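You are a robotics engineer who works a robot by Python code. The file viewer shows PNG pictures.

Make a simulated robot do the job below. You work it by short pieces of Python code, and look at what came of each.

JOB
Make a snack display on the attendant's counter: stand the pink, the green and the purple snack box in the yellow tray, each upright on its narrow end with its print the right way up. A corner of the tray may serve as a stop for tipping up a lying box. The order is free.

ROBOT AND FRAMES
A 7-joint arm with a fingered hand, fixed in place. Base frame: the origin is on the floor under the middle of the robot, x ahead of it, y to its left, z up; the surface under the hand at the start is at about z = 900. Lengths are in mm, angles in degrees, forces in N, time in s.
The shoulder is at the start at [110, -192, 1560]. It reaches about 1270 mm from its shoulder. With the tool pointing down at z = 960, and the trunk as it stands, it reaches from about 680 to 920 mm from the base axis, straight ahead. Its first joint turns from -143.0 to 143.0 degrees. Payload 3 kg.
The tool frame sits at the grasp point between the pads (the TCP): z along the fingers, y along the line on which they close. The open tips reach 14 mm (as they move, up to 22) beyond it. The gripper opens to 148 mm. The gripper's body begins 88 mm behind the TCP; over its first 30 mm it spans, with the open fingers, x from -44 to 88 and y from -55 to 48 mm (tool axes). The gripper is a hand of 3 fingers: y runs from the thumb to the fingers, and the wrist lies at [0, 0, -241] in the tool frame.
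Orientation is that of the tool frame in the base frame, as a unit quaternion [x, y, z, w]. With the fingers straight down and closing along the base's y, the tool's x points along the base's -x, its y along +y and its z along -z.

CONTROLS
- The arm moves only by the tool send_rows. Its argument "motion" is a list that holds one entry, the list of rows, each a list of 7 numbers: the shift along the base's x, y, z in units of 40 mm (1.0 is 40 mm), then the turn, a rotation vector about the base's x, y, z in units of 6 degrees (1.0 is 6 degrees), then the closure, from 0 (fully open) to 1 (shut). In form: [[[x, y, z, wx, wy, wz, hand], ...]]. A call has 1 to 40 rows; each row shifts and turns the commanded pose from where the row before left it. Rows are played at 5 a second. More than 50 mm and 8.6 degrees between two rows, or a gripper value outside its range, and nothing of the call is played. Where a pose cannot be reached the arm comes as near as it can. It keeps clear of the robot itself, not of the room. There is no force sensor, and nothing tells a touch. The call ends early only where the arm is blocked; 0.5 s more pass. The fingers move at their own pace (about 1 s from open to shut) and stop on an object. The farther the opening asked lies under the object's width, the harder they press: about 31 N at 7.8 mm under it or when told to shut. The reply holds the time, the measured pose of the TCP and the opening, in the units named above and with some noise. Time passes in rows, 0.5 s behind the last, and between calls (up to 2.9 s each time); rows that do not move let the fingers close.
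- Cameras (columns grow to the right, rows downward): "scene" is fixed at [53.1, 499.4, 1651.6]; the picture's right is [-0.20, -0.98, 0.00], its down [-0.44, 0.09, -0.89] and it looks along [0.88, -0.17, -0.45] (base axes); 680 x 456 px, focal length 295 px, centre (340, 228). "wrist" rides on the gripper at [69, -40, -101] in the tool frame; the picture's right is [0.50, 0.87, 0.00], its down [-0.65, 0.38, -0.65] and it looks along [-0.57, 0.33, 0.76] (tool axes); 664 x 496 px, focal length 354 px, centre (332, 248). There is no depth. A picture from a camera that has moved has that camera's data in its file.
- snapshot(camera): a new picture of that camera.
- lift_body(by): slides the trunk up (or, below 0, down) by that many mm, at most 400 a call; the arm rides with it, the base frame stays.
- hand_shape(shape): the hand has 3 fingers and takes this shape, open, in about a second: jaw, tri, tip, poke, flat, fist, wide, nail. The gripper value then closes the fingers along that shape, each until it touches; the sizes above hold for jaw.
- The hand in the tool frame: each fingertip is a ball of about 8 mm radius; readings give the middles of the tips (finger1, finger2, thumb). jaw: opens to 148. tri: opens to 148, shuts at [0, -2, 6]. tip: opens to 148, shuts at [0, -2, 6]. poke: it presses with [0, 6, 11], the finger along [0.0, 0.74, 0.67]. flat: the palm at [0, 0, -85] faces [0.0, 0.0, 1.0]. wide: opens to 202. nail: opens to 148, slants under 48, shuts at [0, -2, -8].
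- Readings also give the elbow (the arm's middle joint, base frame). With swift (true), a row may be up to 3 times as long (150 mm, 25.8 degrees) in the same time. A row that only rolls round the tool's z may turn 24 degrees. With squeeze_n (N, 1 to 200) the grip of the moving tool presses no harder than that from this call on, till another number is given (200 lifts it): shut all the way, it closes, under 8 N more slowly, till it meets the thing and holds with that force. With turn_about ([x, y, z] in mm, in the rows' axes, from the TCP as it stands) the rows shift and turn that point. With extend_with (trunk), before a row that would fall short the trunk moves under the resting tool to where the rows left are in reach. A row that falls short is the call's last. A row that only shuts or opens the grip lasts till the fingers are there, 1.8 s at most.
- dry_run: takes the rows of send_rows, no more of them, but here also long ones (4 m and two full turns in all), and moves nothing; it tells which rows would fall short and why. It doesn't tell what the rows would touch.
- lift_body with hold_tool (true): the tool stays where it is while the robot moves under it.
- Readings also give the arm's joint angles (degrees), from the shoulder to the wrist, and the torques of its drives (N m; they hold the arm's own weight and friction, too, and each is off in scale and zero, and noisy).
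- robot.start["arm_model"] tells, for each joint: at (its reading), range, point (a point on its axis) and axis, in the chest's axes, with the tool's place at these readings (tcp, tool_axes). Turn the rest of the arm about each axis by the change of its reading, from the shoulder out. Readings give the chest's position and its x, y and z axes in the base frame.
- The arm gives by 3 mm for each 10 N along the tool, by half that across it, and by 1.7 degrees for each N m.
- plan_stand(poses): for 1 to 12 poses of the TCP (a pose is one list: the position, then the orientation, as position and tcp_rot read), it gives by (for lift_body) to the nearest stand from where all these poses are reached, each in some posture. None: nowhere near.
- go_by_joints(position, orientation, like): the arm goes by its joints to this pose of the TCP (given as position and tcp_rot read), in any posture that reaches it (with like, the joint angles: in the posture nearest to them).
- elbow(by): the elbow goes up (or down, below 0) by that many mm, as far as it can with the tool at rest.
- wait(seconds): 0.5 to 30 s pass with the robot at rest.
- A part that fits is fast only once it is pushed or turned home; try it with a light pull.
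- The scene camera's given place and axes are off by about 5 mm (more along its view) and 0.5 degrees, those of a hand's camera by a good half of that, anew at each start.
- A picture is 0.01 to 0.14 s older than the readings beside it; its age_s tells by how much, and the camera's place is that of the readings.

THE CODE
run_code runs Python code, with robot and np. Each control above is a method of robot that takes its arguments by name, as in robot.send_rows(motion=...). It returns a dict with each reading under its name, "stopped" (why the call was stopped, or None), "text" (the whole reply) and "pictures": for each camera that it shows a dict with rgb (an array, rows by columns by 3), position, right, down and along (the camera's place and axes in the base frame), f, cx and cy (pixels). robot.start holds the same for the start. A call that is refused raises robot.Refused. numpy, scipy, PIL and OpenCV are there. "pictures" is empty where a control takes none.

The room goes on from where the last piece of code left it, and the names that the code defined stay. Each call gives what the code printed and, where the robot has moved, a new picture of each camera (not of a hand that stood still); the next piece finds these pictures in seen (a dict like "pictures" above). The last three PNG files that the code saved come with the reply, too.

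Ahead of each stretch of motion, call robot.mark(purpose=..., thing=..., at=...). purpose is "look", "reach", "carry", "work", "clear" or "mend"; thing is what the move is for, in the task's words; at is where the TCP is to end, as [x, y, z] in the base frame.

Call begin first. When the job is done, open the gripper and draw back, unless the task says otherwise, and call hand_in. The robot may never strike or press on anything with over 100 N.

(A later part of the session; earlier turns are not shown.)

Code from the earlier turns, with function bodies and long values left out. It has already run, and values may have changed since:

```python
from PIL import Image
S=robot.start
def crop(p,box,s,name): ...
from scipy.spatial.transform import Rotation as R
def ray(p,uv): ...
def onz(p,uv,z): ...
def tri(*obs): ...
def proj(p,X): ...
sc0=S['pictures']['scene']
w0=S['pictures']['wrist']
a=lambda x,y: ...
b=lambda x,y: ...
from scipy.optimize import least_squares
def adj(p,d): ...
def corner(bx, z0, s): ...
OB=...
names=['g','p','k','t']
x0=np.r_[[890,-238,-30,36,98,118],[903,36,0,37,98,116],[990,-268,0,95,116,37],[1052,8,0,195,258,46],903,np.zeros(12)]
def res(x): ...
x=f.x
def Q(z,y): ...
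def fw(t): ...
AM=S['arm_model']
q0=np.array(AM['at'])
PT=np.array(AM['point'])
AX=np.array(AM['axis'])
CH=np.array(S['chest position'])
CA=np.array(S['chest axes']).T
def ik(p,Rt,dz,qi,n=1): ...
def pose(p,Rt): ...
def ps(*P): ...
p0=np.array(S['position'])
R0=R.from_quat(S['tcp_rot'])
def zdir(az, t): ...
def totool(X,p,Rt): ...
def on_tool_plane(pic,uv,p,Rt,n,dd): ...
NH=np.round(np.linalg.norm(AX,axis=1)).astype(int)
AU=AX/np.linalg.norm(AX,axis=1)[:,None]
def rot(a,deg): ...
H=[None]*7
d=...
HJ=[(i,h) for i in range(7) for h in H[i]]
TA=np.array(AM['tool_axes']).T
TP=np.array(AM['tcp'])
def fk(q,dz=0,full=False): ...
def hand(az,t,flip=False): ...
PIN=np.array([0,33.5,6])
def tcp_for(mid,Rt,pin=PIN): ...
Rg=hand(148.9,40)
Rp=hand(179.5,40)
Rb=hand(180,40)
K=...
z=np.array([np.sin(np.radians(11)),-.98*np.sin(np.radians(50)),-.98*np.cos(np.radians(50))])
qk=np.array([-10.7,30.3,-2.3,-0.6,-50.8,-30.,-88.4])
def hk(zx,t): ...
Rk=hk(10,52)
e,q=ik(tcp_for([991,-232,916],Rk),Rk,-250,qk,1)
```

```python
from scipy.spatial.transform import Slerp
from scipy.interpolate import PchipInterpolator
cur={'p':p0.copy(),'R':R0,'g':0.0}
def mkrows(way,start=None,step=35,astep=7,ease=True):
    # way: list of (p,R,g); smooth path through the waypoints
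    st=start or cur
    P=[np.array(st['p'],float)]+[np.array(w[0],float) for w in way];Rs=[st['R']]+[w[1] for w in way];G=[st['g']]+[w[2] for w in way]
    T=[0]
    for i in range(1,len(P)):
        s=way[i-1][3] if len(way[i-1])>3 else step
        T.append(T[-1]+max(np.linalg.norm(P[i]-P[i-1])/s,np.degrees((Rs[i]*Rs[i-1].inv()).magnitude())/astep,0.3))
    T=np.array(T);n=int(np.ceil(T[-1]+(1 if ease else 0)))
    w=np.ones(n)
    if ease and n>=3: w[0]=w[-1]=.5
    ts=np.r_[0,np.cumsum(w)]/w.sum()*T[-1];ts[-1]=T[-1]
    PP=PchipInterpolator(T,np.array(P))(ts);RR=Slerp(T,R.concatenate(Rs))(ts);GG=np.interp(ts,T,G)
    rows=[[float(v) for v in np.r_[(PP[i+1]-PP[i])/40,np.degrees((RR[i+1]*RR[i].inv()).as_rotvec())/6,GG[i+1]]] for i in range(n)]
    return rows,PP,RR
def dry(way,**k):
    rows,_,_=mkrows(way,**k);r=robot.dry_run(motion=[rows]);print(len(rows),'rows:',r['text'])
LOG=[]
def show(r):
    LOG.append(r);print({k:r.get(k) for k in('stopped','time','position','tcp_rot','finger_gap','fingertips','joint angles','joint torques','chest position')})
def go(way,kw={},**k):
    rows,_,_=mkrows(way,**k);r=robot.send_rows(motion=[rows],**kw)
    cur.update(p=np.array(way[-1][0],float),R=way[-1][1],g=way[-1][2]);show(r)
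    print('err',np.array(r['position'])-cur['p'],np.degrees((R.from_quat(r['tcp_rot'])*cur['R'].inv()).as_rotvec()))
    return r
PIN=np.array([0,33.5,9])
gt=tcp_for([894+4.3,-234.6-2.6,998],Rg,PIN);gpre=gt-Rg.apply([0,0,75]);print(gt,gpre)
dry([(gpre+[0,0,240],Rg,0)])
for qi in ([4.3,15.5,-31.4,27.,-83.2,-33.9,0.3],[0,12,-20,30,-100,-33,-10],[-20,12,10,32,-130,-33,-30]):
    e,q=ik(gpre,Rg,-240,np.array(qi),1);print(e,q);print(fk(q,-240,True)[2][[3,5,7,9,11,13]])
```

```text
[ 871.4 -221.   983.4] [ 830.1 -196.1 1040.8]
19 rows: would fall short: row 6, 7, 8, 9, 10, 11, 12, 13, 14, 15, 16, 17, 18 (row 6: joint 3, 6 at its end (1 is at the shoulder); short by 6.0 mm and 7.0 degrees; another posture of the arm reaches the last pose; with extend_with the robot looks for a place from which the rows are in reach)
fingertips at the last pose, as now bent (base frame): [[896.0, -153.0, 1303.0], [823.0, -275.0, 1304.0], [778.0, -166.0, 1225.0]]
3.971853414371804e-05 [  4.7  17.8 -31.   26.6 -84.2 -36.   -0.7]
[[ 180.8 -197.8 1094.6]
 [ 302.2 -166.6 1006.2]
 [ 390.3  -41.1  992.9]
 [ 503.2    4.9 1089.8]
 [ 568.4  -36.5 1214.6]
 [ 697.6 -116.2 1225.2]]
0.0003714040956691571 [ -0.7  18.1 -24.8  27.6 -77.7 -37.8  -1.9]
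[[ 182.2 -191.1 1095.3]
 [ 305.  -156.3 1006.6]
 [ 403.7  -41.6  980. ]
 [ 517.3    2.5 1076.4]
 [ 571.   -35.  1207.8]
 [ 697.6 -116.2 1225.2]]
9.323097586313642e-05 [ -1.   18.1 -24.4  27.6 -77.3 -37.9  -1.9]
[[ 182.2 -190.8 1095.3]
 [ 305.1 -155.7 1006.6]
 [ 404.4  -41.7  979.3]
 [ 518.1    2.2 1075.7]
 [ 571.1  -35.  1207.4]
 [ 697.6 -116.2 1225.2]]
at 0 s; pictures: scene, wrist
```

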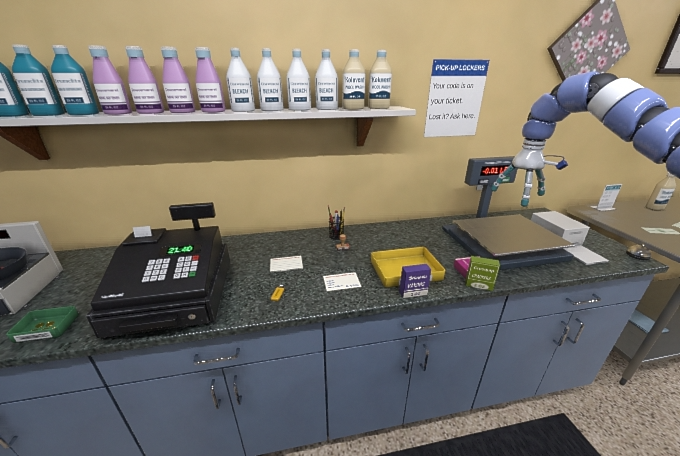

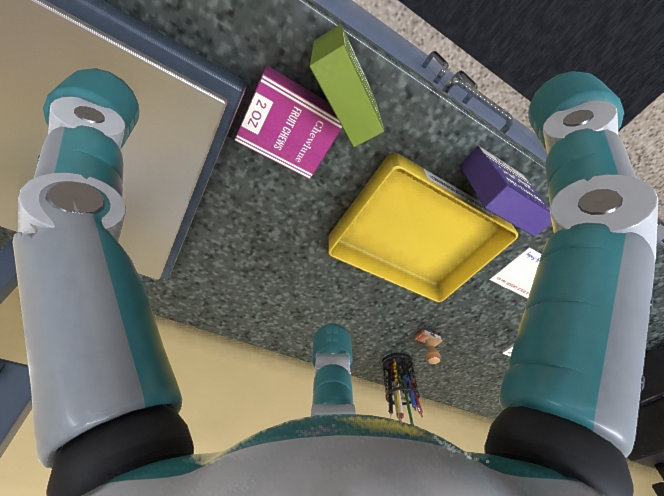

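```python
gpre=gt-Rg.apply([0,0,45])+[0,0,30]
e,qg=ik(gpre,Rg,-200,np.array([6,15.5,-30,25,-78,-33,0.3]),1);print(gpre,e,qg)
for s in np.linspace(0,1,9):
    p,M=fk(q0+(qg-q0)*s,0);print(p,M[:,2].round(2)*100)
gb=tcp_for([1115,-54,1003],Rb,PIN)
rows,PP,RR=mkrows([(gt,Rg,0),(gt+[10,0,75],Rg,0),(gb+[0,0,75],Rb,0),(gb,Rb,0)],start={'p':gpre,'R':Rg,'g':0})
q=qg
for p,Rt in zip(PP,RR):
    e,q=ik(p,Rt,-200,q,1);print(p,round(e,1),q)
```

```text
[ 846.6 -206.  1047.8] 0.00013325789331216604 [  6.2  16.7 -29.7  26.2 -79.2 -35.2   1.2]
[ 860.9 -272.8 1303. ] [   0.   -0. -100.]
[ 908.5 -229.4 1308.3] [ 17.  -5. -98.]
[ 945.4 -187.1 1322.1] [ 33.  -8. -94.]
[ 968.5 -153.4 1338.9] [ 46.  -8. -88.]
[ 976.5 -133.8 1351.2] [ 57. -10. -82.]
[ 969.3 -131.3 1352. ] [ 63. -13. -76.]
[ 946.4 -145.  1335.5] [ 65. -18. -74.]
[ 906.3 -171.5 1300. ] [ 63. -25. -74.]
[ 846.6 -206.  1247.8] [ 55. -33. -77.]
[ 846.6 -206.  1047.8] 0.0 [  6.2  16.7 -29.7  26.2 -79.2 -35.2   1.2]
[ 854.2 -211.3 1020.1] 0.0 [  7.3  15.7 -29.5  26.  -76.9 -34.3   2.5]
[ 866.8 -219.5  987.9] 0.0 [  9.5  14.8 -29.1  25.3 -73.5 -33.2   4.5]
[ 873.9 -221.   991.6] 0.0 [ 10.5  15.1 -29.   24.8 -72.6 -33.3   5.4]
[ 877.6 -221.  1038.1] 0.0 [ 11.   17.  -28.9  24.5 -72.8 -35.    5. ]
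[ 883.8 -220.4 1058.8] 0.0 [ 12.1  17.9 -29.1  24.1 -71.6 -35.6   4.6]
[ 902.4 -208.6 1060.1] 0.0 [ 14.8  18.2 -29.8  23.1 -67.5 -35.4   4.2]
[ 932.3 -185.3 1061.2] 0.0 [ 17.8  19.1 -29.8  21.2 -60.9 -35.    7.1]
[ 968.6 -154.9 1062. ] 0.0 [ 20.2  20.7 -28.6  18.6 -51.5 -34.3  12.1]
[1006.7 -122.1 1062.6] 0.0 [ 20.6  23.  -26.2  15.6 -40.4 -33.   17.3]
[1041.6  -91.5 1063. ] 0.0 [ 19.2  25.5 -23.1  12.4 -29.9 -31.   21. ]
[1068.5  -67.5 1063.3] 0.0 [ 17.3  27.8 -20.5   9.4 -21.6 -28.6  21.9]
[1082.5  -54.9 1063.4] 0.0 [ 16.6  29.2 -19.1   7.5 -16.  -26.8  19.8]
[1083.6  -54.  1052.4] 0.0 [ 17.2  28.9 -19.4   7.4 -15.6 -26.4  18.5]
[1083.6  -54.  1011. ] 0.0 [ 17.4  27.5 -19.7   7.5 -18.  -25.4  18.3]
[1083.6  -54.   988.4] 0.0 [ 17.4  26.9 -19.7   7.5 -19.1 -24.8  18.3]
at 0 s; pictures: none, as the robot has not moved
```

```python
robot.mark(purpose='reach',thing='green snack box',at=[float(v) for v in gt])
r=robot.go_by_joints(position=[float(v) for v in gpre+[0,0,200]],orientation=[float(v) for v in Rg.as_quat()],like=[float(v) for v in qg]);show(r)
w1=robot.snapshot(camera='wrist')['pictures']['wrist'];Image.fromarray(w1['rgb']).save('a.png')
if r['stopped'] is None and np.linalg.norm(np.array(r['position'])-gpre-[0,0,200])<10:
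    r=robot.lift_body(by=-200);show(r)
cur.update(p=gpre.copy(),R=Rg,g=0)
print(fk(np.array(r['joint angles']),r['chest position'][2]-CH[2])[0])
```

```text
{'stopped': None, 'time': 6.2, 'position': [846.8, -206.2, 1248.2], 'tcp_rot': [0.818, 0.463, 0.167, 0.296], 'finger_gap': 147.6, 'fingertips': [[71.9, 41.1, 6.1], [-71.5, 41.4, 6.1], [0.0, -82.2, 6.5]], 'joint angles': [5.5, 16.7, -29.2, 26.4, -78.7, -35.3, 0.9], 'joint torques': [-0.35, 14.83, -3.06, 2.58, -0.38, 0.52, 0.25], 'chest position': [1.6, -0.9, 1479.0]}
{'stopped': None, 'time': 9.2, 'position': [846.3, -205.2, 1048.5], 'tcp_rot': [0.818, 0.464, 0.166, 0.297], 'finger_gap': 147.6, 'fingertips': [[71.9, 41.1, 6.1], [-71.5, 41.4, 6.1], [0.0, -82.2, 6.5]], 'joint angles': [6.0, 16.7, -29.8, 26.3, -79.3, -35.2, 0.9], 'joint torques': [0.57, 15.13, -3.51, 3.1, -0.27, 0.39, 0.29], 'chest position': [2.2, -1.3, 1279.5]}
[ 845.7 -205.2 1052.9]
at 9 s; pictures: scene, wrist, a.png
```

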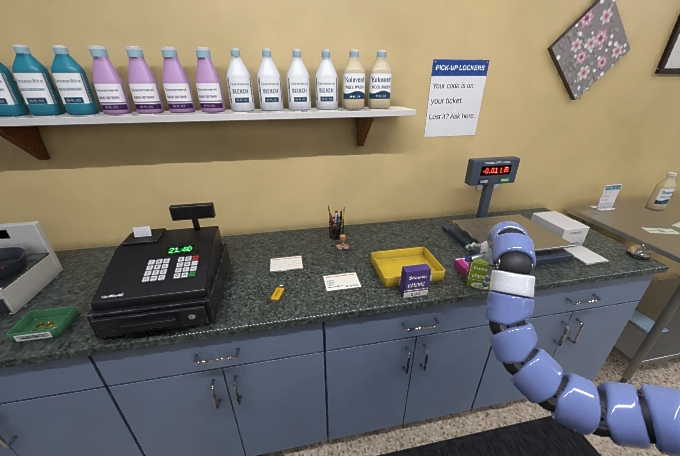

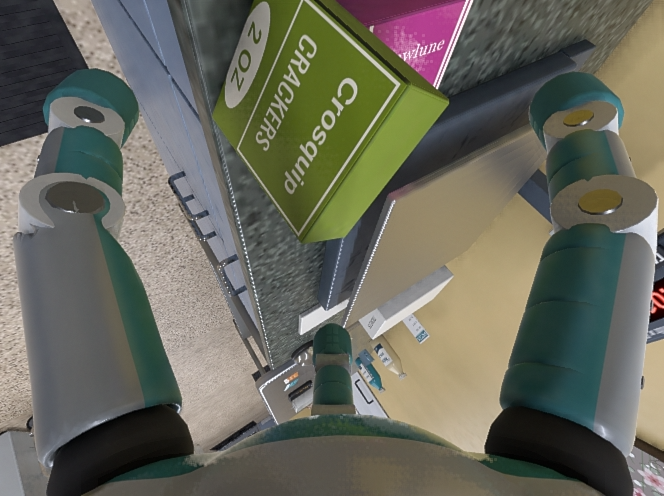

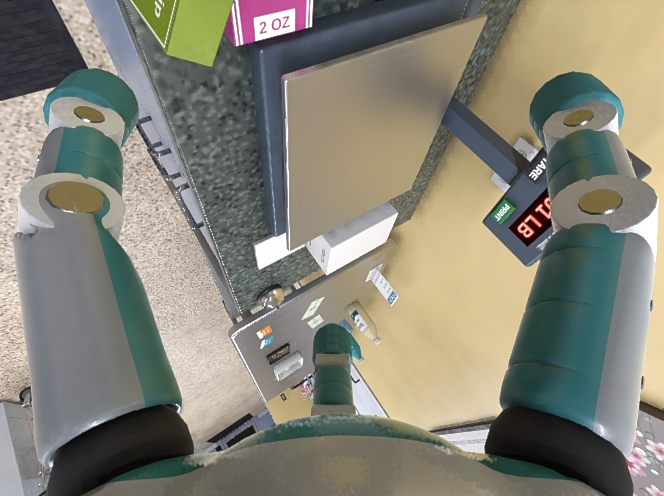

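```python
w2=seen['wrist']
G=x[0:6];Z0=x[24]
for s in [(-1,-1,1),(-1,1,1),(1,1,1),(1,-1,1),(-1,-1,0),(-1,1,0)]: print(s,proj(w2,corner(G,Z0,s)),proj(w1,corner(G,Z0,s)))
crop(w2,(190,0,490,260),4,'a.png');crop(w1,(130,0,330,100),6,'b.png')
```

```text
(-1, -1, 1) [297.4 240.4] [160.5  50. ]
(-1, 1, 1) [408.6  73.9] [ 197.9 -109. ]
(1, 1, 1) [448.9  92.8] [250.3 -74.8]
(1, -1, 1) [341.6 233.8] [206.6  62.9]
(-1, -1, 0) [207.3 112.2] [110.5 -21.9]
(-1, 1, 0) [264.6 -53.4] [ 130.6 -169.5]
at 9 s; pictures: a.png, b.png
```

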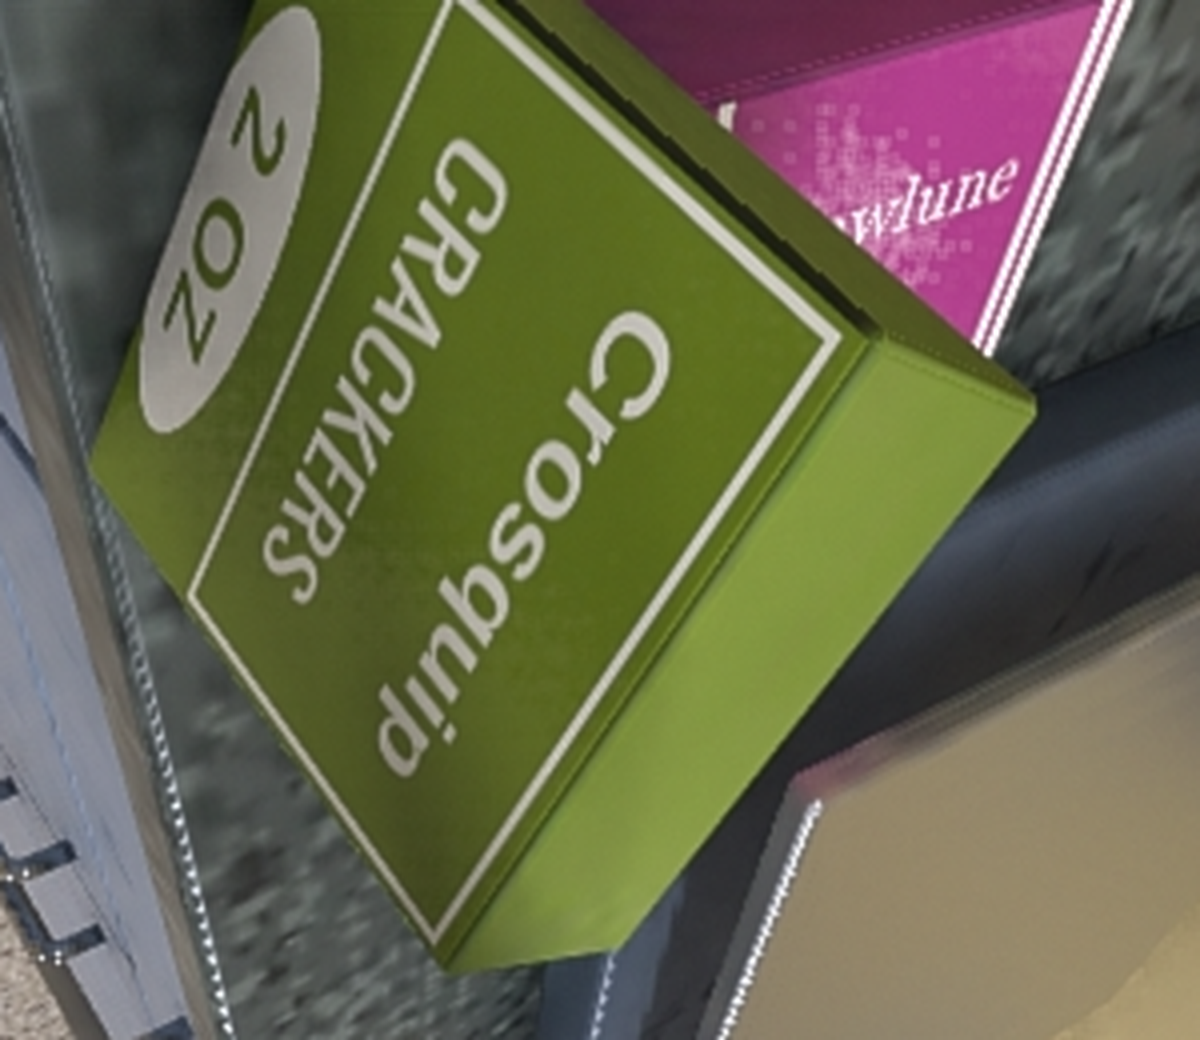

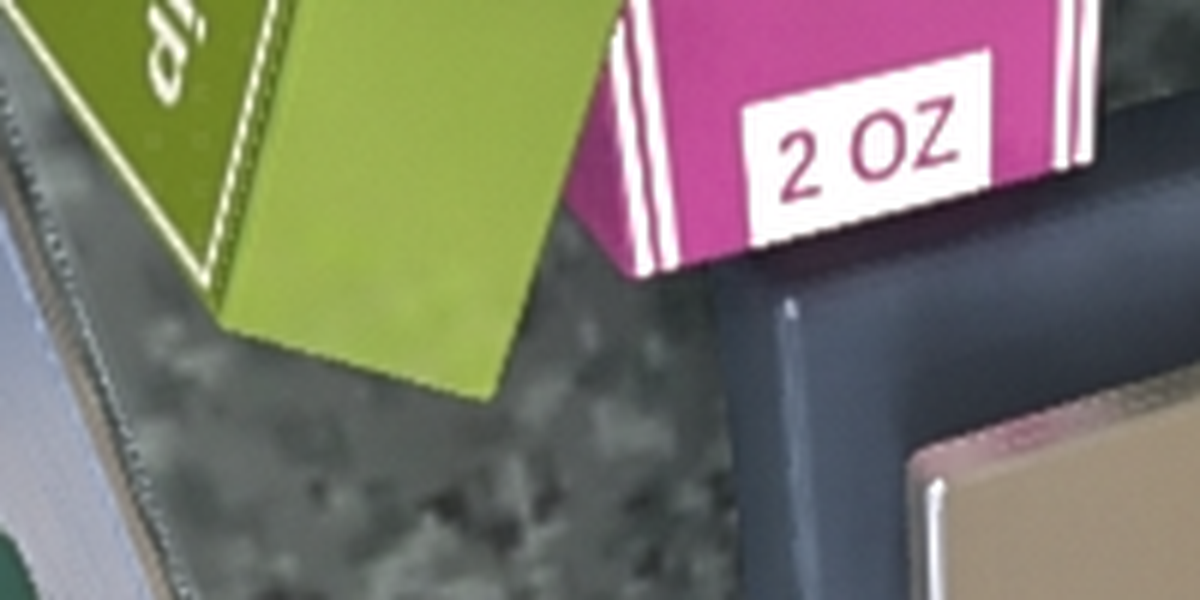

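```python
def adjc(p,d):
    B=np.c_[p['right'],p['down'],p['along']];return adj(p,np.r_[B@d[:3],B@d[3:]])
c2=lambda u,v:(190+u/4,v/4);c1=lambda u,v:(130+u/6,v/6)
PICS={'s':sc0,'w':w0,'w1':w1,'w2':w2}
OB+=[('g',(-1,-1,1),'w2',c2(447,976)),('g',(-1,1,1),'w2',c2(879,337)),('g',(1,1,1),'w2',c2(1040,405)),('g',(1,-1,1),'w2',c2(620,950)),('g',(-1,-1,0),'w2',c2(88,465)),
('g',(-1,-1,1),'w1',c1(220,327)),('g',(1,-1,1),'w1',c1(494,404)),('k',(-1,-1,1),'w1',c1(630,282)),('k',(1,-1,1),'w1',c1(1097,162))]
def bundle():
    wk=[k for k in PICS if k!='s']
    def cams(x):
        c={'s':adj(sc0,x[25:31])}
        for j,k in enumerate(wk): c[k]=adjc(PICS[k],x[31:37]+x[37+6*j:43+6*j])
        return c
    def res(x):
        C=cams(x);r=[]
        for n,s,c,uv in OB:
            i=names.index(n);r+=list((proj(C[c],corner(x[6*i:6*i+6],x[24],s))-uv)/(0.7 if n!='t' else 1.4))
        r+=list(x[25:28]/5)+list(x[28:31]/.5)+list(x[31:34]/2.5)+list(x[34:37]/.3)+[(x[24]-900)/5]
        for j in range(len(wk)): r+=list(x[37+6*j:40+6*j]/.6)+list(x[40+6*j:43+6*j]/.12)
        return np.array(r)
    f=least_squares(res,np.r_[x0,np.zeros(6*len(wk))],loss='soft_l1');X=f.x
    with np.printoptions(precision=2): print(X[:24].reshape(4,6),X[24],X[25:31],X[31:37],np.sqrt(np.mean(f.fun**2)))
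    return X,cams(X)
X,C=bundle()
```

```text
[[ 894.37 -236.83  -30.9    38.23   98.22  119.28]
 [ 904.55   41.98   -0.53   38.35   99.7   115.6 ]
 [ 991.17 -270.01   -1.17   97.85  119.03   38.77]
 [1057.08   11.91    0.    201.03  260.06   44.97]] 896.3823260732551 [ 1.57 -1.01 -2.88  0.34 -0.04  0.16] [-0.7   0.79 -2.42  0.12 -0.07 -0.06] 0.6049638161865348
at 9 s; pictures: none, as the robot has not moved
```

```python
Rg=hand(180-30.9,40);ng=np.array([np.cos(np.radians(-30.9)),np.sin(np.radians(-30.9)),0])
gmid=np.array([894.4,-236.8,999])+4*ng
gt=tcp_for(gmid,Rg,PIN)
robot.mark(purpose='reach',thing='green snack box',at=[float(v) for v in gt])
r=go([(gt-Rg.apply([0,0,18])+[0,0,6],Rg,0.03),(gt,Rg,0.06,12)],step=22)
r=robot.send_rows(motion=[[[0,0,0,0,0,0,g] for g in (0.18,0.33)]],squeeze_n=18);cur['g']=0.33;show(r)
```

```text
{'stopped': None, 'time': 10.7, 'position': [869.1, -222.1, 984.3], 'tcp_rot': [0.818, 0.464, 0.166, 0.296], 'finger_gap': 137.7, 'fingertips': [[66.7, 39.5, 5.9], [-67.0, 38.8, 6.2], [0.4, -77.7, 6.8]], 'joint angles': [10.1, 14.7, -29.2, 25.2, -73.0, -33.1, 4.6], 'joint torques': [0.42, 15.21, -4.35, 3.27, -0.4, 0.28, 0.19], 'chest position': [2.3, -1.4, 1279.4]}
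err [-1.7  0.6 -0.1] [ 0.   0.4 -0. ]
{'stopped': None, 'time': 13.5, 'position': [869.3, -222.3, 983.8], 'tcp_rot': [0.819, 0.464, 0.166, 0.296], 'finger_gap': 104.6, 'fingertips': [[54.6, 30.9, 5.0], [-54.4, 30.9, 5.2], [-0.1, -56.7, 5.8]], 'joint angles': [10.1, 14.7, -29.2, 25.2, -73.0, -33.0, 4.6], 'joint torques': [0.71, 15.72, -4.16, 3.86, -0.43, 1.01, 0.24], 'chest position': [2.3, -1.4, 1279.4]}
at 14 s; pictures: scene, wrist
```

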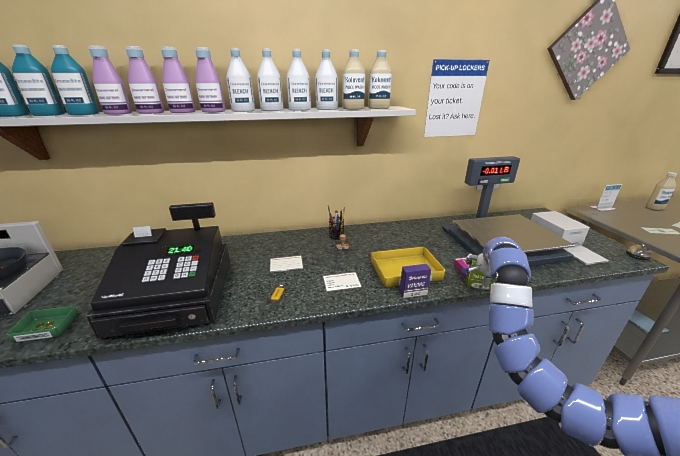

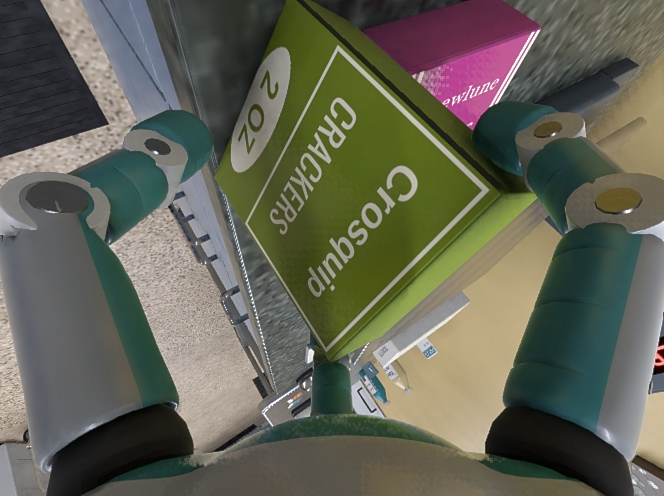

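```python
w3=seen['wrist'];r3=r
CORR=X[31:37]
def cam(p): return adjc(p,CORR)
def boxpts(dim): # dim: thickness,width,height ; origin at centre
    return {(sx,sy,t):np.array([sx*dim[0]/2,sy*dim[1]/2,(t-.5)*dim[2]]) for sx in(-1,1) for sy in(-1,1) for t in(0,1)}
from PIL import ImageDraw
def overlay(pic,boxes,name,box=None,s=2,corr=True):
    c=cam(pic) if corr else pic
    box=box or (0,0,pic['rgb'].shape[1],pic['rgb'].shape[0])
    im=Image.fromarray(pic['rgb']).crop(box);im=im.resize((int(im.width*s),int(im.height*s)),Image.LANCZOS);D=ImageDraw.Draw(im)
    for ctr,Rx,dim in boxes:
        B=boxpts(dim)
        for k1 in B:
            for k2 in B:
                if k1<k2 and sum(u!=v for u,v in zip(k1,k2))==1:
                    L=np.linspace(ctr+Rx.apply(B[k1]),ctr+Rx.apply(B[k2]),20);L=L[(L-c['position'])@c['along']>10]
                    if len(L)>1: D.line([tuple(u) for u in (proj(c,L)-box[:2])*s],fill=(255,255,0) if dim[0]<150 else (255,0,0),width=1)
    im.save(name)
def std(bx,z0): return (np.array([bx[0],bx[1],z0+bx[5]/2]),R.from_euler('z',bx[2],degrees=True),bx[3:6])
GB,PB,KB,TB=[std(X[6*i:6*i+6],X[24]) for i in range(4)]
overlay(w3,[GB,KB],'a.png')
```

```text
at 14 s; pictures: a.png
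```

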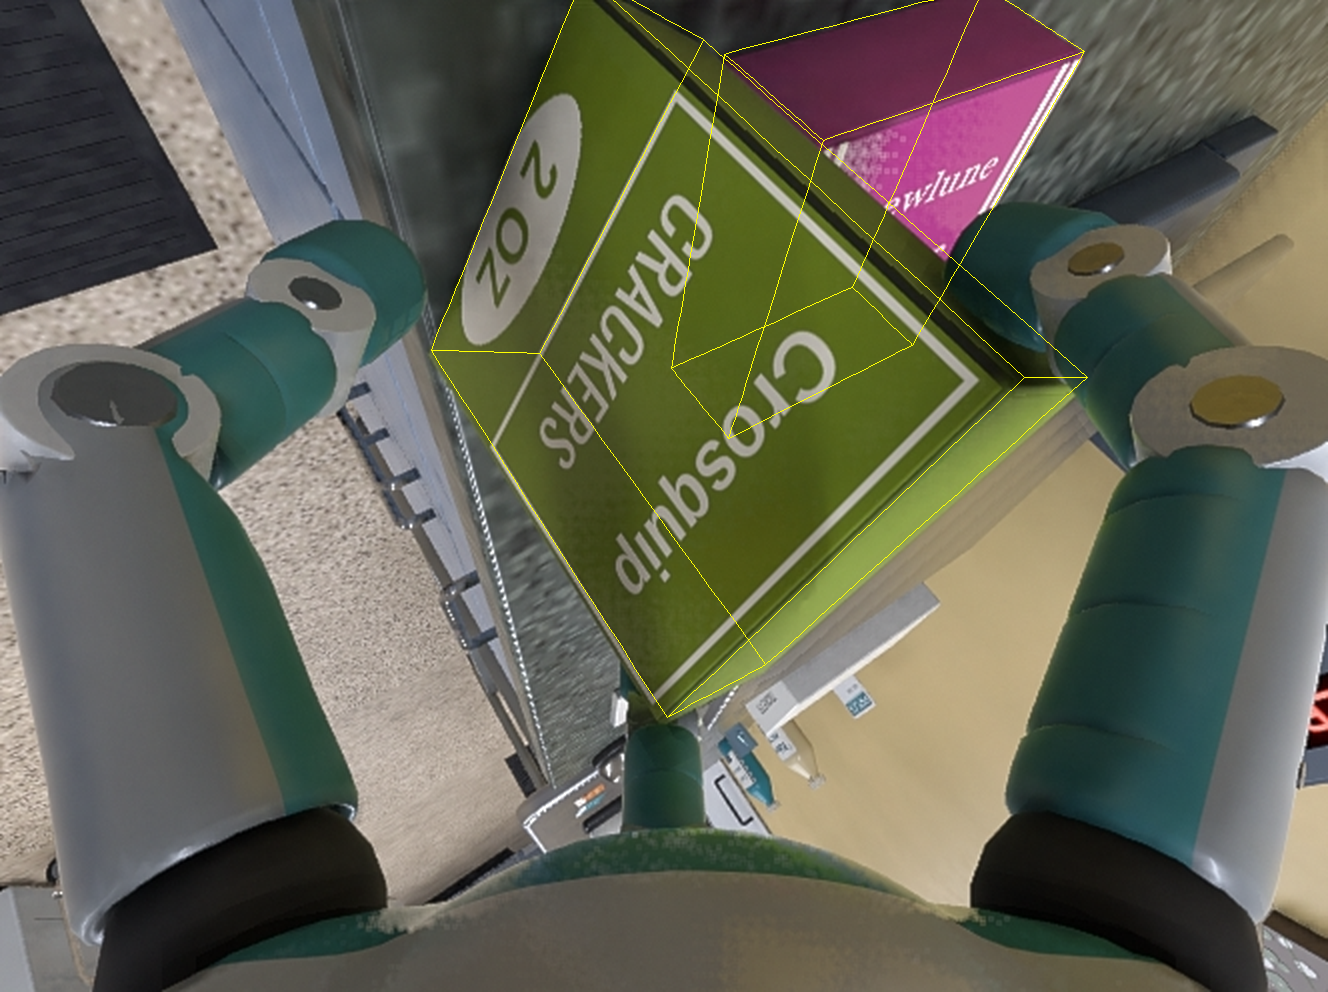

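```python
gb=tcp_for([1114,-55,1003],Rb,PIN)
robot.mark(purpose='carry',thing='green snack box',at=[float(v) for v in gb])
r=go([(gt+[0,0,20],Rg,.33,10),(gt+[8,6,70],Rg,.33)],step=20)
w4=robot.snapshot(camera='wrist')['pictures']['wrist']
def held(B,ra,rb):
    Ra,Rb_=R.from_quat(ra['tcp_rot']),R.from_quat(rb['tcp_rot']);D=Rb_*Ra.inv()
    return (np.array(rb['position'])+D.apply(B[0]-np.array(ra['position'])),D*B[1],B[2])
r4=r;overlay(w4,[held(GB,r3,r4),KB],'a.png')
```

```text
{'stopped': None, 'time': 15.3, 'position': [878.0, -215.6, 1054.4], 'tcp_rot': [0.819, 0.464, 0.166, 0.296], 'finger_gap': 104.7, 'fingertips': [[54.1, 28.8, 5.7], [-53.6, 28.8, 6.3], [-0.1, -56.7, 5.8]], 'joint angles': [9.9, 17.6, -28.3, 24.5, -72.5, -35.7, 4.9], 'joint torques': [0.52, 16.84, -4.02, 3.61, -0.34, 0.92, 0.27], 'chest position': [2.5, -1.4, 1279.4]}
err [-0.8  1.1  0. ] [ 0.   0.4 -0.1]
at 15 s; pictures: scene, wrist, a.png
```

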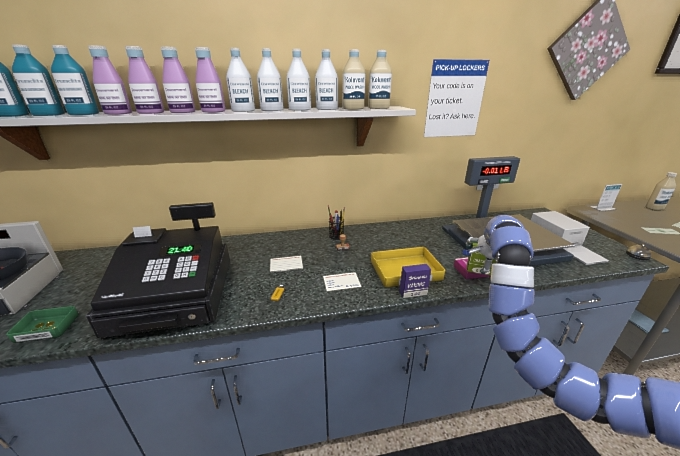

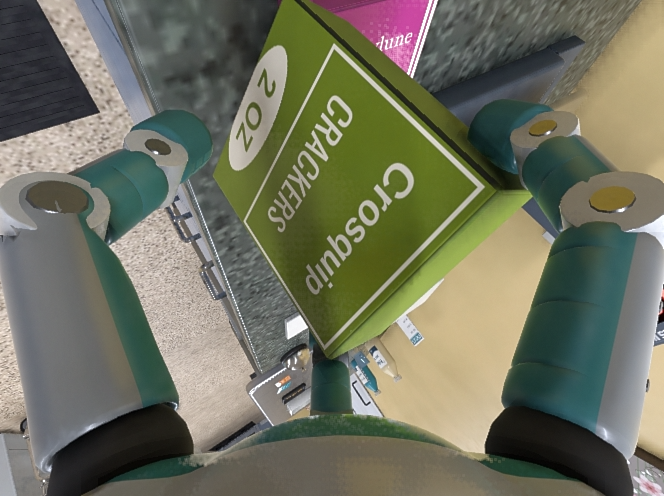

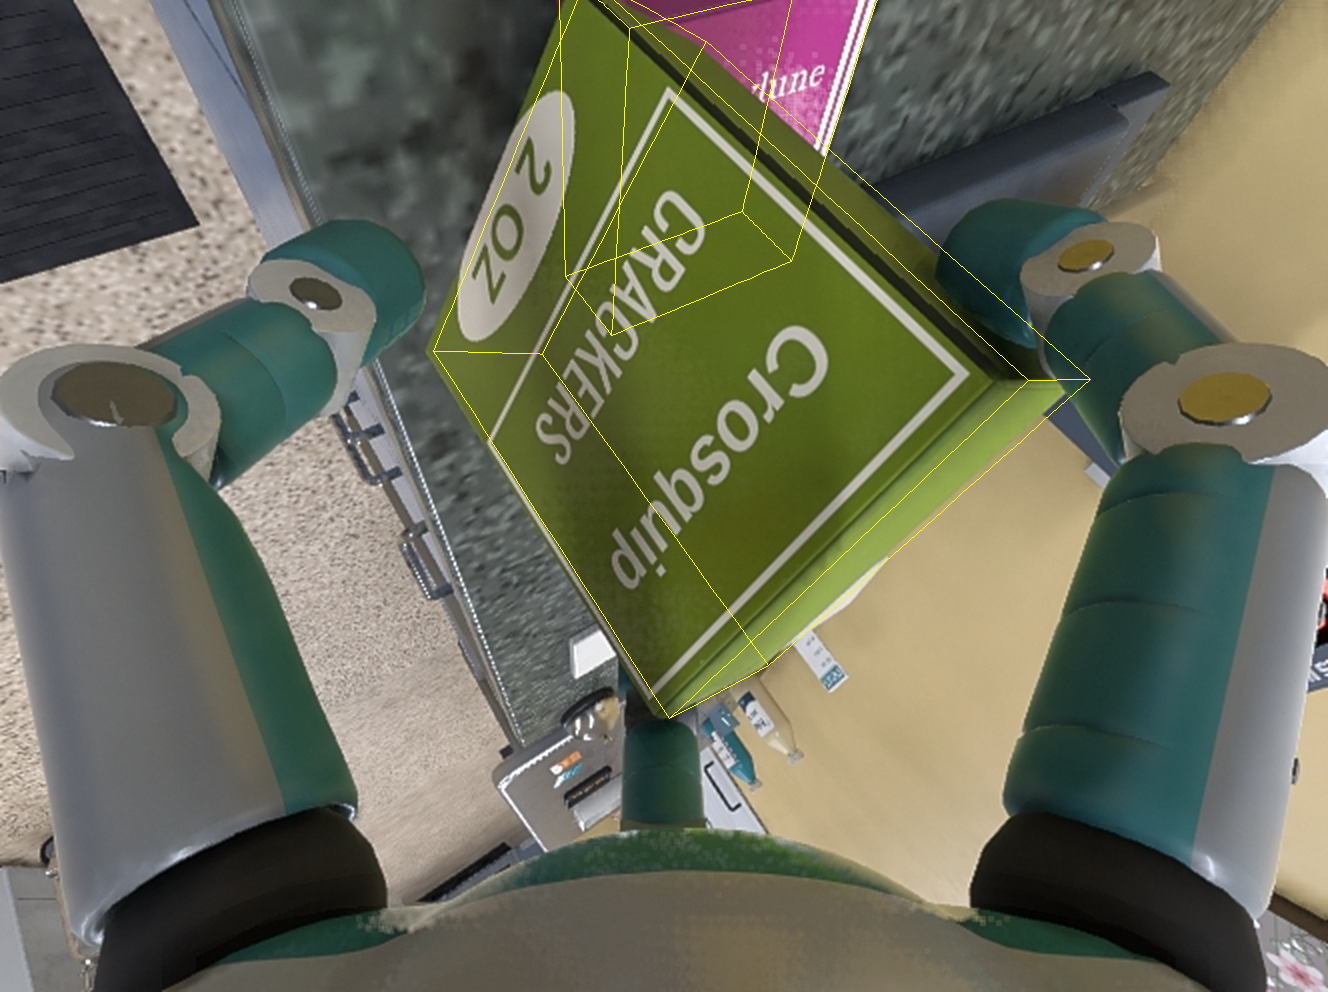

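```python
gb=gt.copy();D=Rb*Rg.inv()
gb=np.array([1112,-54,GB[0][2]])+D.apply(gt-GB[0])+[2,0,0];print(gb)
robot.mark(purpose='carry',thing='green snack box',at=[float(v) for v in gb+[0,0,4]])
way=[(gb+[-10,0,70],Rb,.33),(gb+[0,0,55],Rb,.33)]
dry(way+[(gb,Rb,.33)],step=28)
r=go(way,step=28);r5=r
w5=robot.snapshot(camera='wrist')['pictures']['wrist']
overlay(w5,[held(GB,r3,r5),TB],'a.png')
```

```text
[1086.6  -54.   984.4]
13 rows: every row is in reach
fingertips at the last pose, as now bent (base frame): [[1113.0, 0.0, 998.0], [1113.0, -108.0, 998.0], [1047.0, -54.0, 943.0]]
{'stopped': None, 'time': 18.1, 'position': [1083.9, -54.0, 1039.5], 'tcp_rot': [0.664, 0.665, 0.24, 0.242], 'finger_gap': 103.4, 'fingertips': [[53.3, 29.9, 5.3], [-53.1, 30.0, 6.8], [-0.1, -56.7, 5.8]], 'joint angles': [17.7, 28.6, -19.8, 7.2, -16.4, -25.9, 18.8], 'joint torques': [0.61, 21.8, -0.53, 8.46, -0.84, 0.98, 0.17], 'chest position': [3.4, -1.6, 1279.1]}
err [-2.7 -0.   0.1] [-0.2  0.1  0. ]
at 18 s; pictures: scene, wrist, a.png
```

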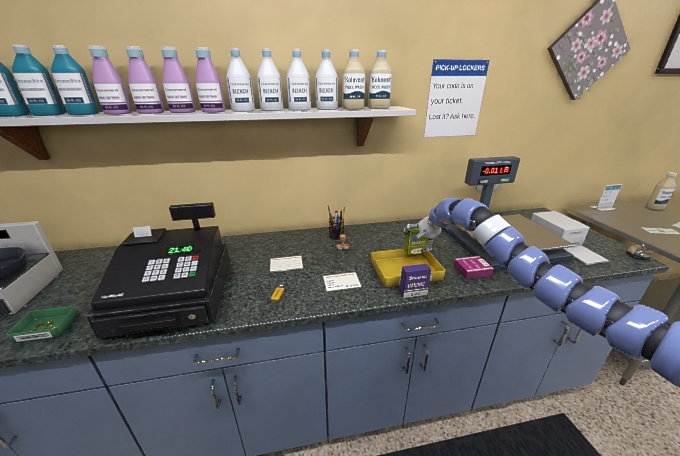

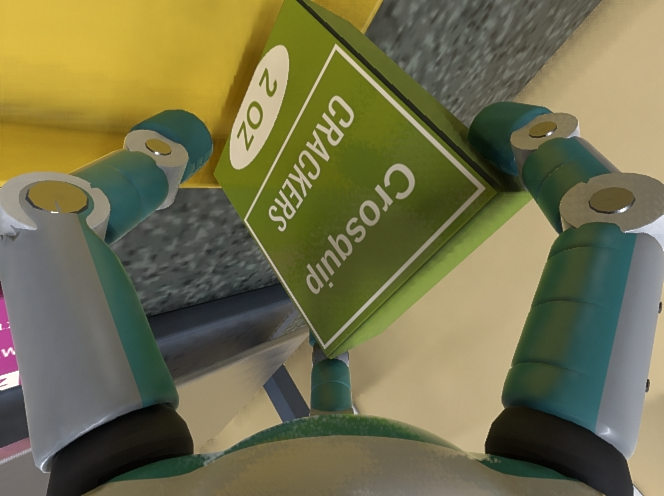

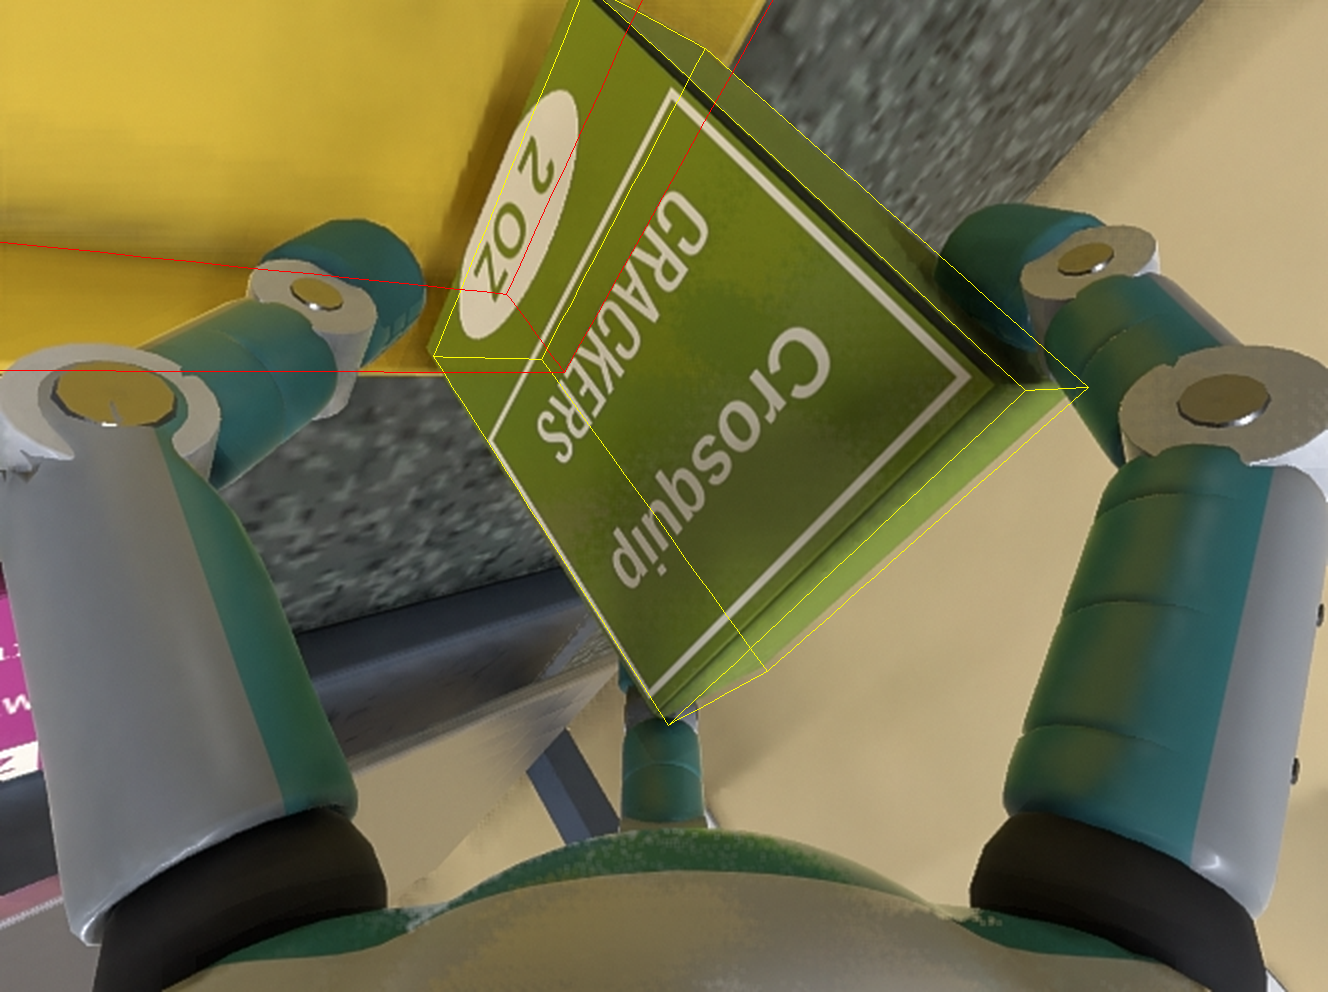

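```python
r=go([(gb+[0,0,16],Rb,.33),(gb+[0,0,4],Rb,.33,6)],step=18);r6=r
w6=robot.snapshot(camera='wrist')['pictures']['wrist']
overlay(w6,[held(GB,r3,r6),TB],'a.png')
```

```text
{'stopped': None, 'time': 19.6, 'position': [1086.2, -52.3, 989.5], 'tcp_rot': [0.664, 0.665, 0.242, 0.242], 'finger_gap': 103.5, 'fingertips': [[53.3, 29.9, 5.3], [-53.2, 29.4, 5.7], [-0.1, -56.7, 5.8]], 'joint angles': [18.5, 27.3, -20.4, 6.7, -18.9, -24.2, 19.5], 'joint torques': [0.21, 21.14, -1.4, 8.5, -0.85, 0.85, 0.23], 'chest position': [3.6, -1.5, 1280.8]}
err [-0.4  1.7  1.1] [-0.  -0.   0.1]
at 20 s; pictures: scene, wrist, a.png
```

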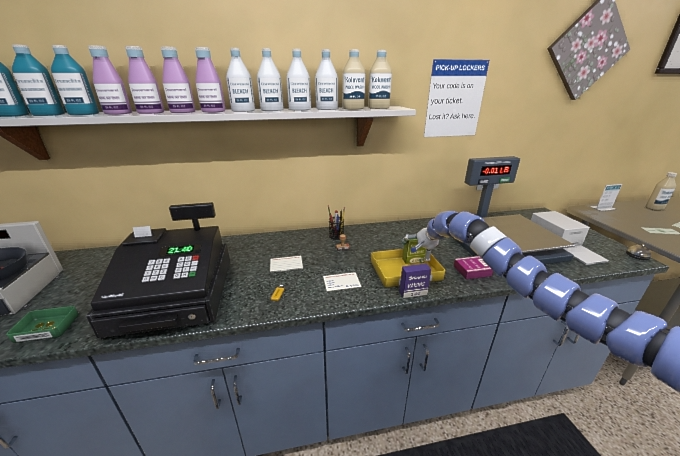

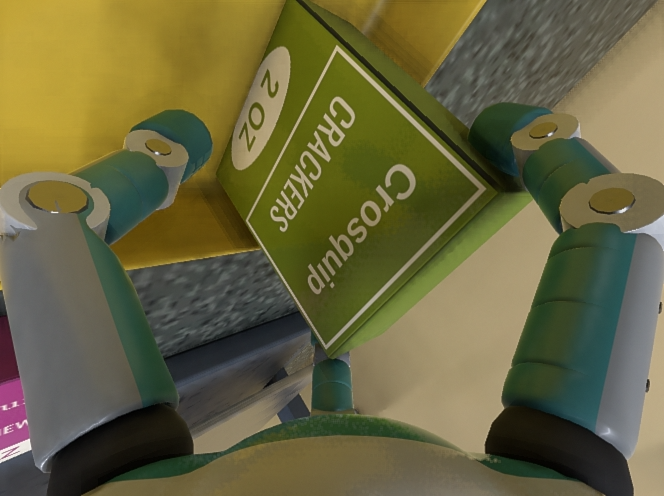

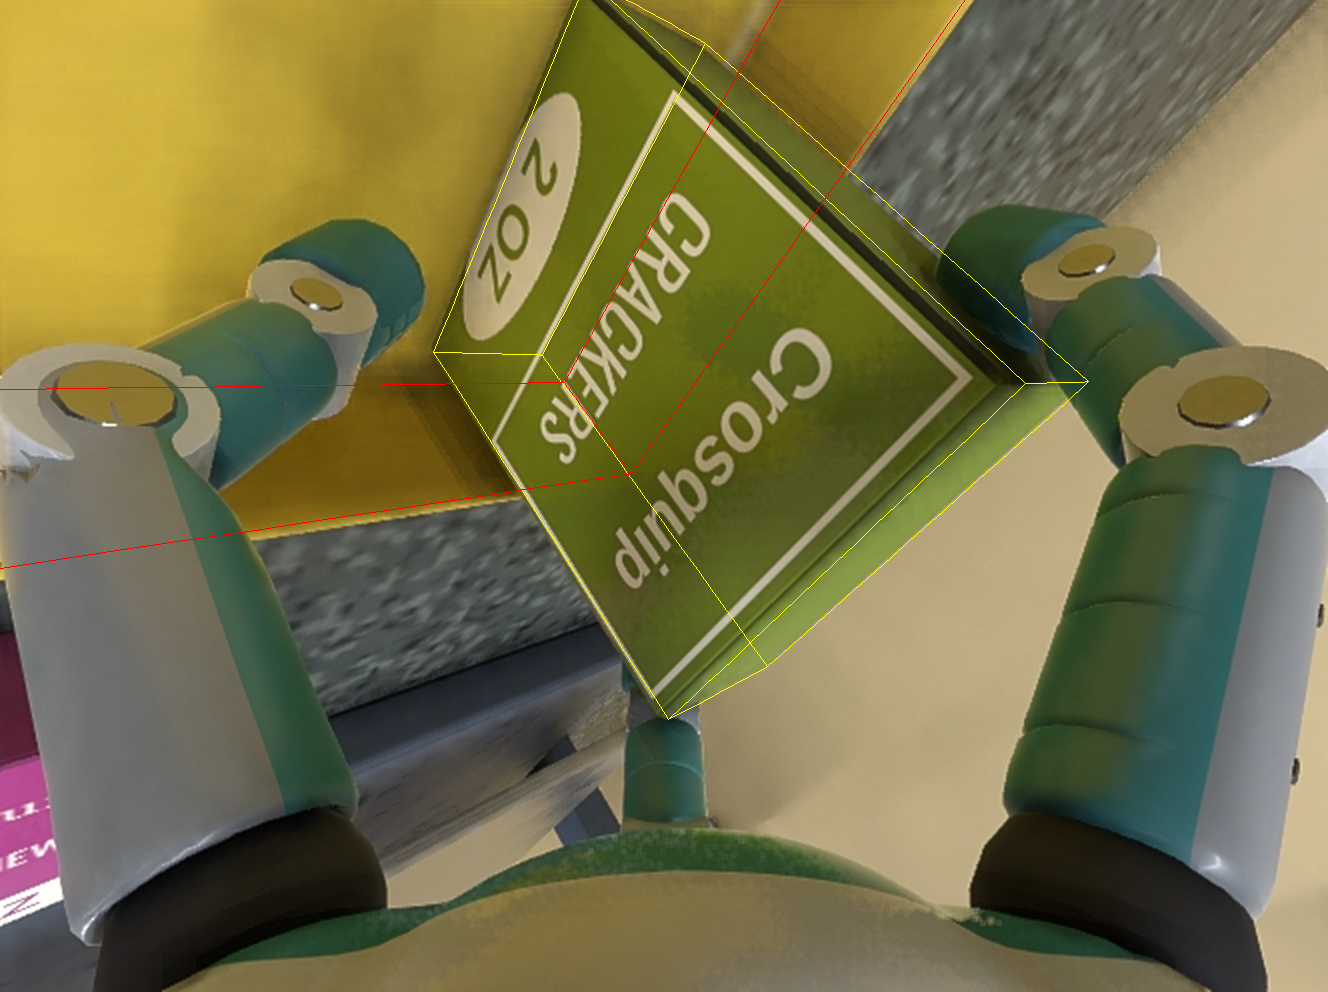

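```python
def handspheres(g):
    out=[];rt=82.2-77*g
    for nm,an in(('f1',30),('f2',150),('th',-90)):
        e=np.array([np.cos(np.radians(an)),np.sin(np.radians(an)),0]);ez=np.array([0,0,1.])
        r2=66.5-max(0,g-.3)*35
        J=[e*40-82*ez,e*r2-41*ez,e*(.66*rt+.34*r2+1)-10*ez,e*rt+6*ez];rad=[12,12,10.5,8.5]
        for i in range(3):
            for s in np.linspace(0,1,5): out.append((nm,J[i]+(J[i+1]-J[i])*s,rad[i]+(rad[i+1]-rad[i])*s))
        out.append(('palm',e*30-105*ez,26))
    out+=[('palm',np.array([0,0,-120.]),38),('cam',np.array([74,-43,-108.]),24),('wrist',np.array([0,0,-160.]),35),('wrist',np.array([0,0,-205.]),52),('wrist',np.array([0,0,-241.]),52)]
    return out
def sdbox(P,B):
    d=np.abs(B[1].inv().apply(P-B[0]))-np.array(B[2])/2
    return np.linalg.norm(np.maximum(d,0),axis=1)+np.minimum(d.max(1),0)
I3=R.identity();ZC=896.4
def aabb(x0,x1,y0,y1,z0,z1): return (np.array([x0+x1,y0+y1,z0+z1])/2,I3,np.array([x1-x0,y1-y0,z1-z0]))
ENV={'counter':aabb(850,1500,-1000,1000,800,ZC),'near':aabb(955,961,-119,142,ZC,942),'far':aabb(1150,1158,-119,142,ZC,942),'right':aabb(955,1158,-119,-113,ZC,942),'left':aabb(955,1158,136,142,ZC,942),'floor':aabb(955,1158,-119,142,ZC,900.5),
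'scale':aabb(955,1380,-700,-340,ZC,932),'plate':aabb(968,1305,-690,-350,930,985)}
def clear(way,obs,start=None,**k):
    rows,PP,RR=mkrows(way,start=start,**k);GG=np.r_[(start or cur)['g'],[r_[6] for r_ in rows]];res={}
    for i in range(len(PP)-1):
        for s in(0.25,.5,.75,1):
            p=PP[i]+(PP[i+1]-PP[i])*s;Rt=Slerp([0,1],RR[i:i+2])(s);HS=handspheres(GG[i]+(GG[i+1]-GG[i])*s)
            P=p+Rt.apply(np.array([h[1] for h in HS]));rad=np.array([h[2] for h in HS])
            for n,B in {**ENV,**obs}.items():
                d=sdbox(P,B)-rad;j=d.argmin()
                if n not in res or d[j]<res[n][0]: res[n]=(round(float(d[j]),1),HS[j][0],i+s)
    print(len(rows),'rows',{n:v for n,v in res.items() if v[0]<45})
GT=held(GB,r3,r6);GT=(np.array([GT[0][0]-1,GT[0][1],900.4+59.6]),I3,GB[2]);print(GT[0])
Rp=hand(179.5,40);pmid=np.array([904.5+4,42,1012-16.5]);pt=tcp_for(pmid,Rp,PIN);ppre=pt-Rp.apply([0,0,45])+[0,0,25]
st={'p':gb+[0,0,3],'R':Rb,'g':.08}
way=[(gb+[-22,0,45],Rb,.06),(gb+[-120,20,105],Rb,.05),(ppre+[15,-15,35],Rp,.04),(ppre,Rp,.04)]
clear(way,{'green':GT,'purple':PB},start=st);print(pt,ppre)
dry(way+[(pt,Rp,.06)])
```

```text
[1114.4  -51.7  960. ]
11 rows {'counter': (32.9, 'th', 0.25), 'floor': (28.8, 'th', 0.25), 'green': (2.5, 'f1', 0.25), 'purple': (16.7, 'th', 6.5)}
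[877.1  42.3 980.9] [ 848.1   42.5 1040.3]
13 rows: every row is in reach
fingertips at the last pose, as now bent (base frame): [[904.0, 95.0, 996.0], [903.0, -11.0, 996.0], [837.0, 42.0, 940.0]]
at 20 s; pictures: scene, wrist
```

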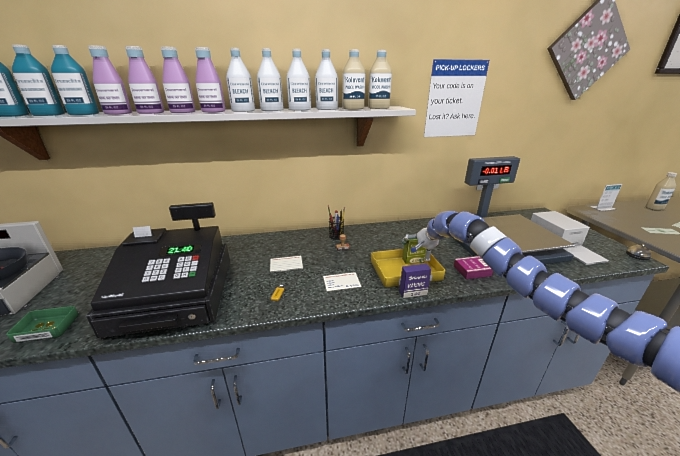

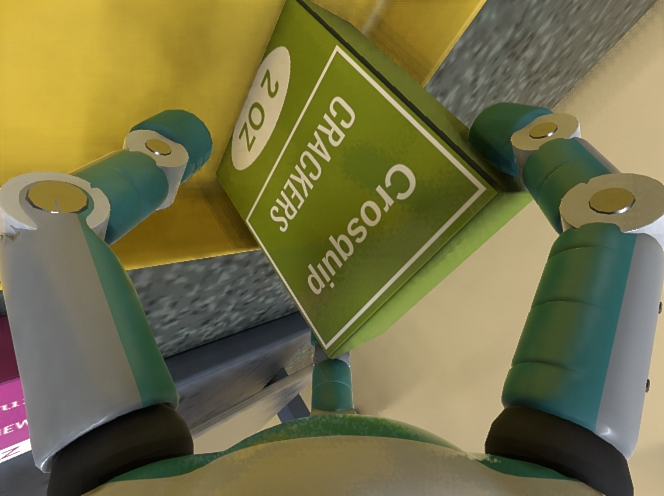

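```python
robot.mark(purpose='clear',thing='green snack box',at=[float(v) for v in gb+[-22,0,45]])
r=robot.send_rows(motion=[[[0,0,-1/40,0,0,0,.33],[0,0,0,0,0,0,.2],[0,0,0,0,0,0,.04]]]);show(r);cur.update(p=gb+[0,0,3],g=.04)
r7=r;w7=robot.snapshot(camera='wrist')['pictures']['wrist'];overlay(w7,[GT,TB],'a.png')
r=go([(gb+[-22,0,45],Rb,.04)],step=22)
w8=robot.snapshot(camera='wrist')['pictures']['wrist'];overlay(w8,[GT,TB],'b.png')
robot.mark(purpose='reach',thing='purple snack box',at=[float(v) for v in pt])
way=[(gb+[-120,15,110],Rb,.04),(ppre+[12,-18,42],Rp,.04),(ppre,Rp,.04)]
clear(way,{'green':GT,'purple':PB})
r=go(way);r9=r
w9=robot.snapshot(camera='wrist')['pictures']['wrist'];overlay(w9,[GT,PB,TB],'c.png')
```

```text
{'stopped': None, 'time': 22.1, 'position': [1085.7, -53.7, 987.2], 'tcp_rot': [0.664, 0.665, 0.242, 0.242], 'finger_gap': 137.0, 'fingertips': [[59.5, 39.7, 7.5], [-58.4, 39.7, 8.2], [0.2, -78.8, 5.8]], 'joint angles': [18.6, 27.2, -20.5, 6.8, -19.1, -24.2, 19.4], 'joint torques': [0.54, 17.94, -0.93, 6.89, -0.81, 0.43, 0.24], 'chest position': [3.4, -1.5, 1280.8]}
{'stopped': None, 'time': 23.5, 'position': [1062.9, -54.5, 1028.1], 'tcp_rot': [0.663, 0.666, 0.242, 0.241], 'finger_gap': 141.4, 'fingertips': [[68.3, 40.1, 5.2], [-67.9, 39.8, 6.8], [0.2, -78.8, 5.8]], 'joint angles': [21.0, 26.3, -23.1, 9.6, -22.0, -27.4, 17.1], 'joint torques': [-0.42, 17.68, -2.03, 6.76, -0.76, 0.47, 0.28], 'chest position': [3.4, -1.5, 1280.8]}
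err [-1.7 -0.5 -1.3] [-0.   0.1  0.3]
10 rows {'green': (29.6, 'f1', 0.25), 'purple': (24.0, 'th', 5.25)}
{'stopped': None, 'time': 26.8, 'position': [849.2, 43.5, 1042.0], 'tcp_rot': [0.668, 0.661, 0.24, 0.243], 'finger_gap': 141.4, 'fingertips': [[68.3, 40.1, 5.2], [-67.9, 39.8, 6.8], [0.2, -78.8, 5.8]], 'joint angles': [-7.0, 16.7, -29.5, 25.7, -66.6, -35.2, -6.9], 'joint torques': [0.0, 14.79, -4.19, 2.47, -0.06, 0.42, 0.15], 'chest position': [1.4, -0.9, 1276.4]}
err [1.1 1.  1.7] [-0.   0.1 -0.1]
at 27 s; pictures: scene, wrist, a.png, b.png, c.png
```

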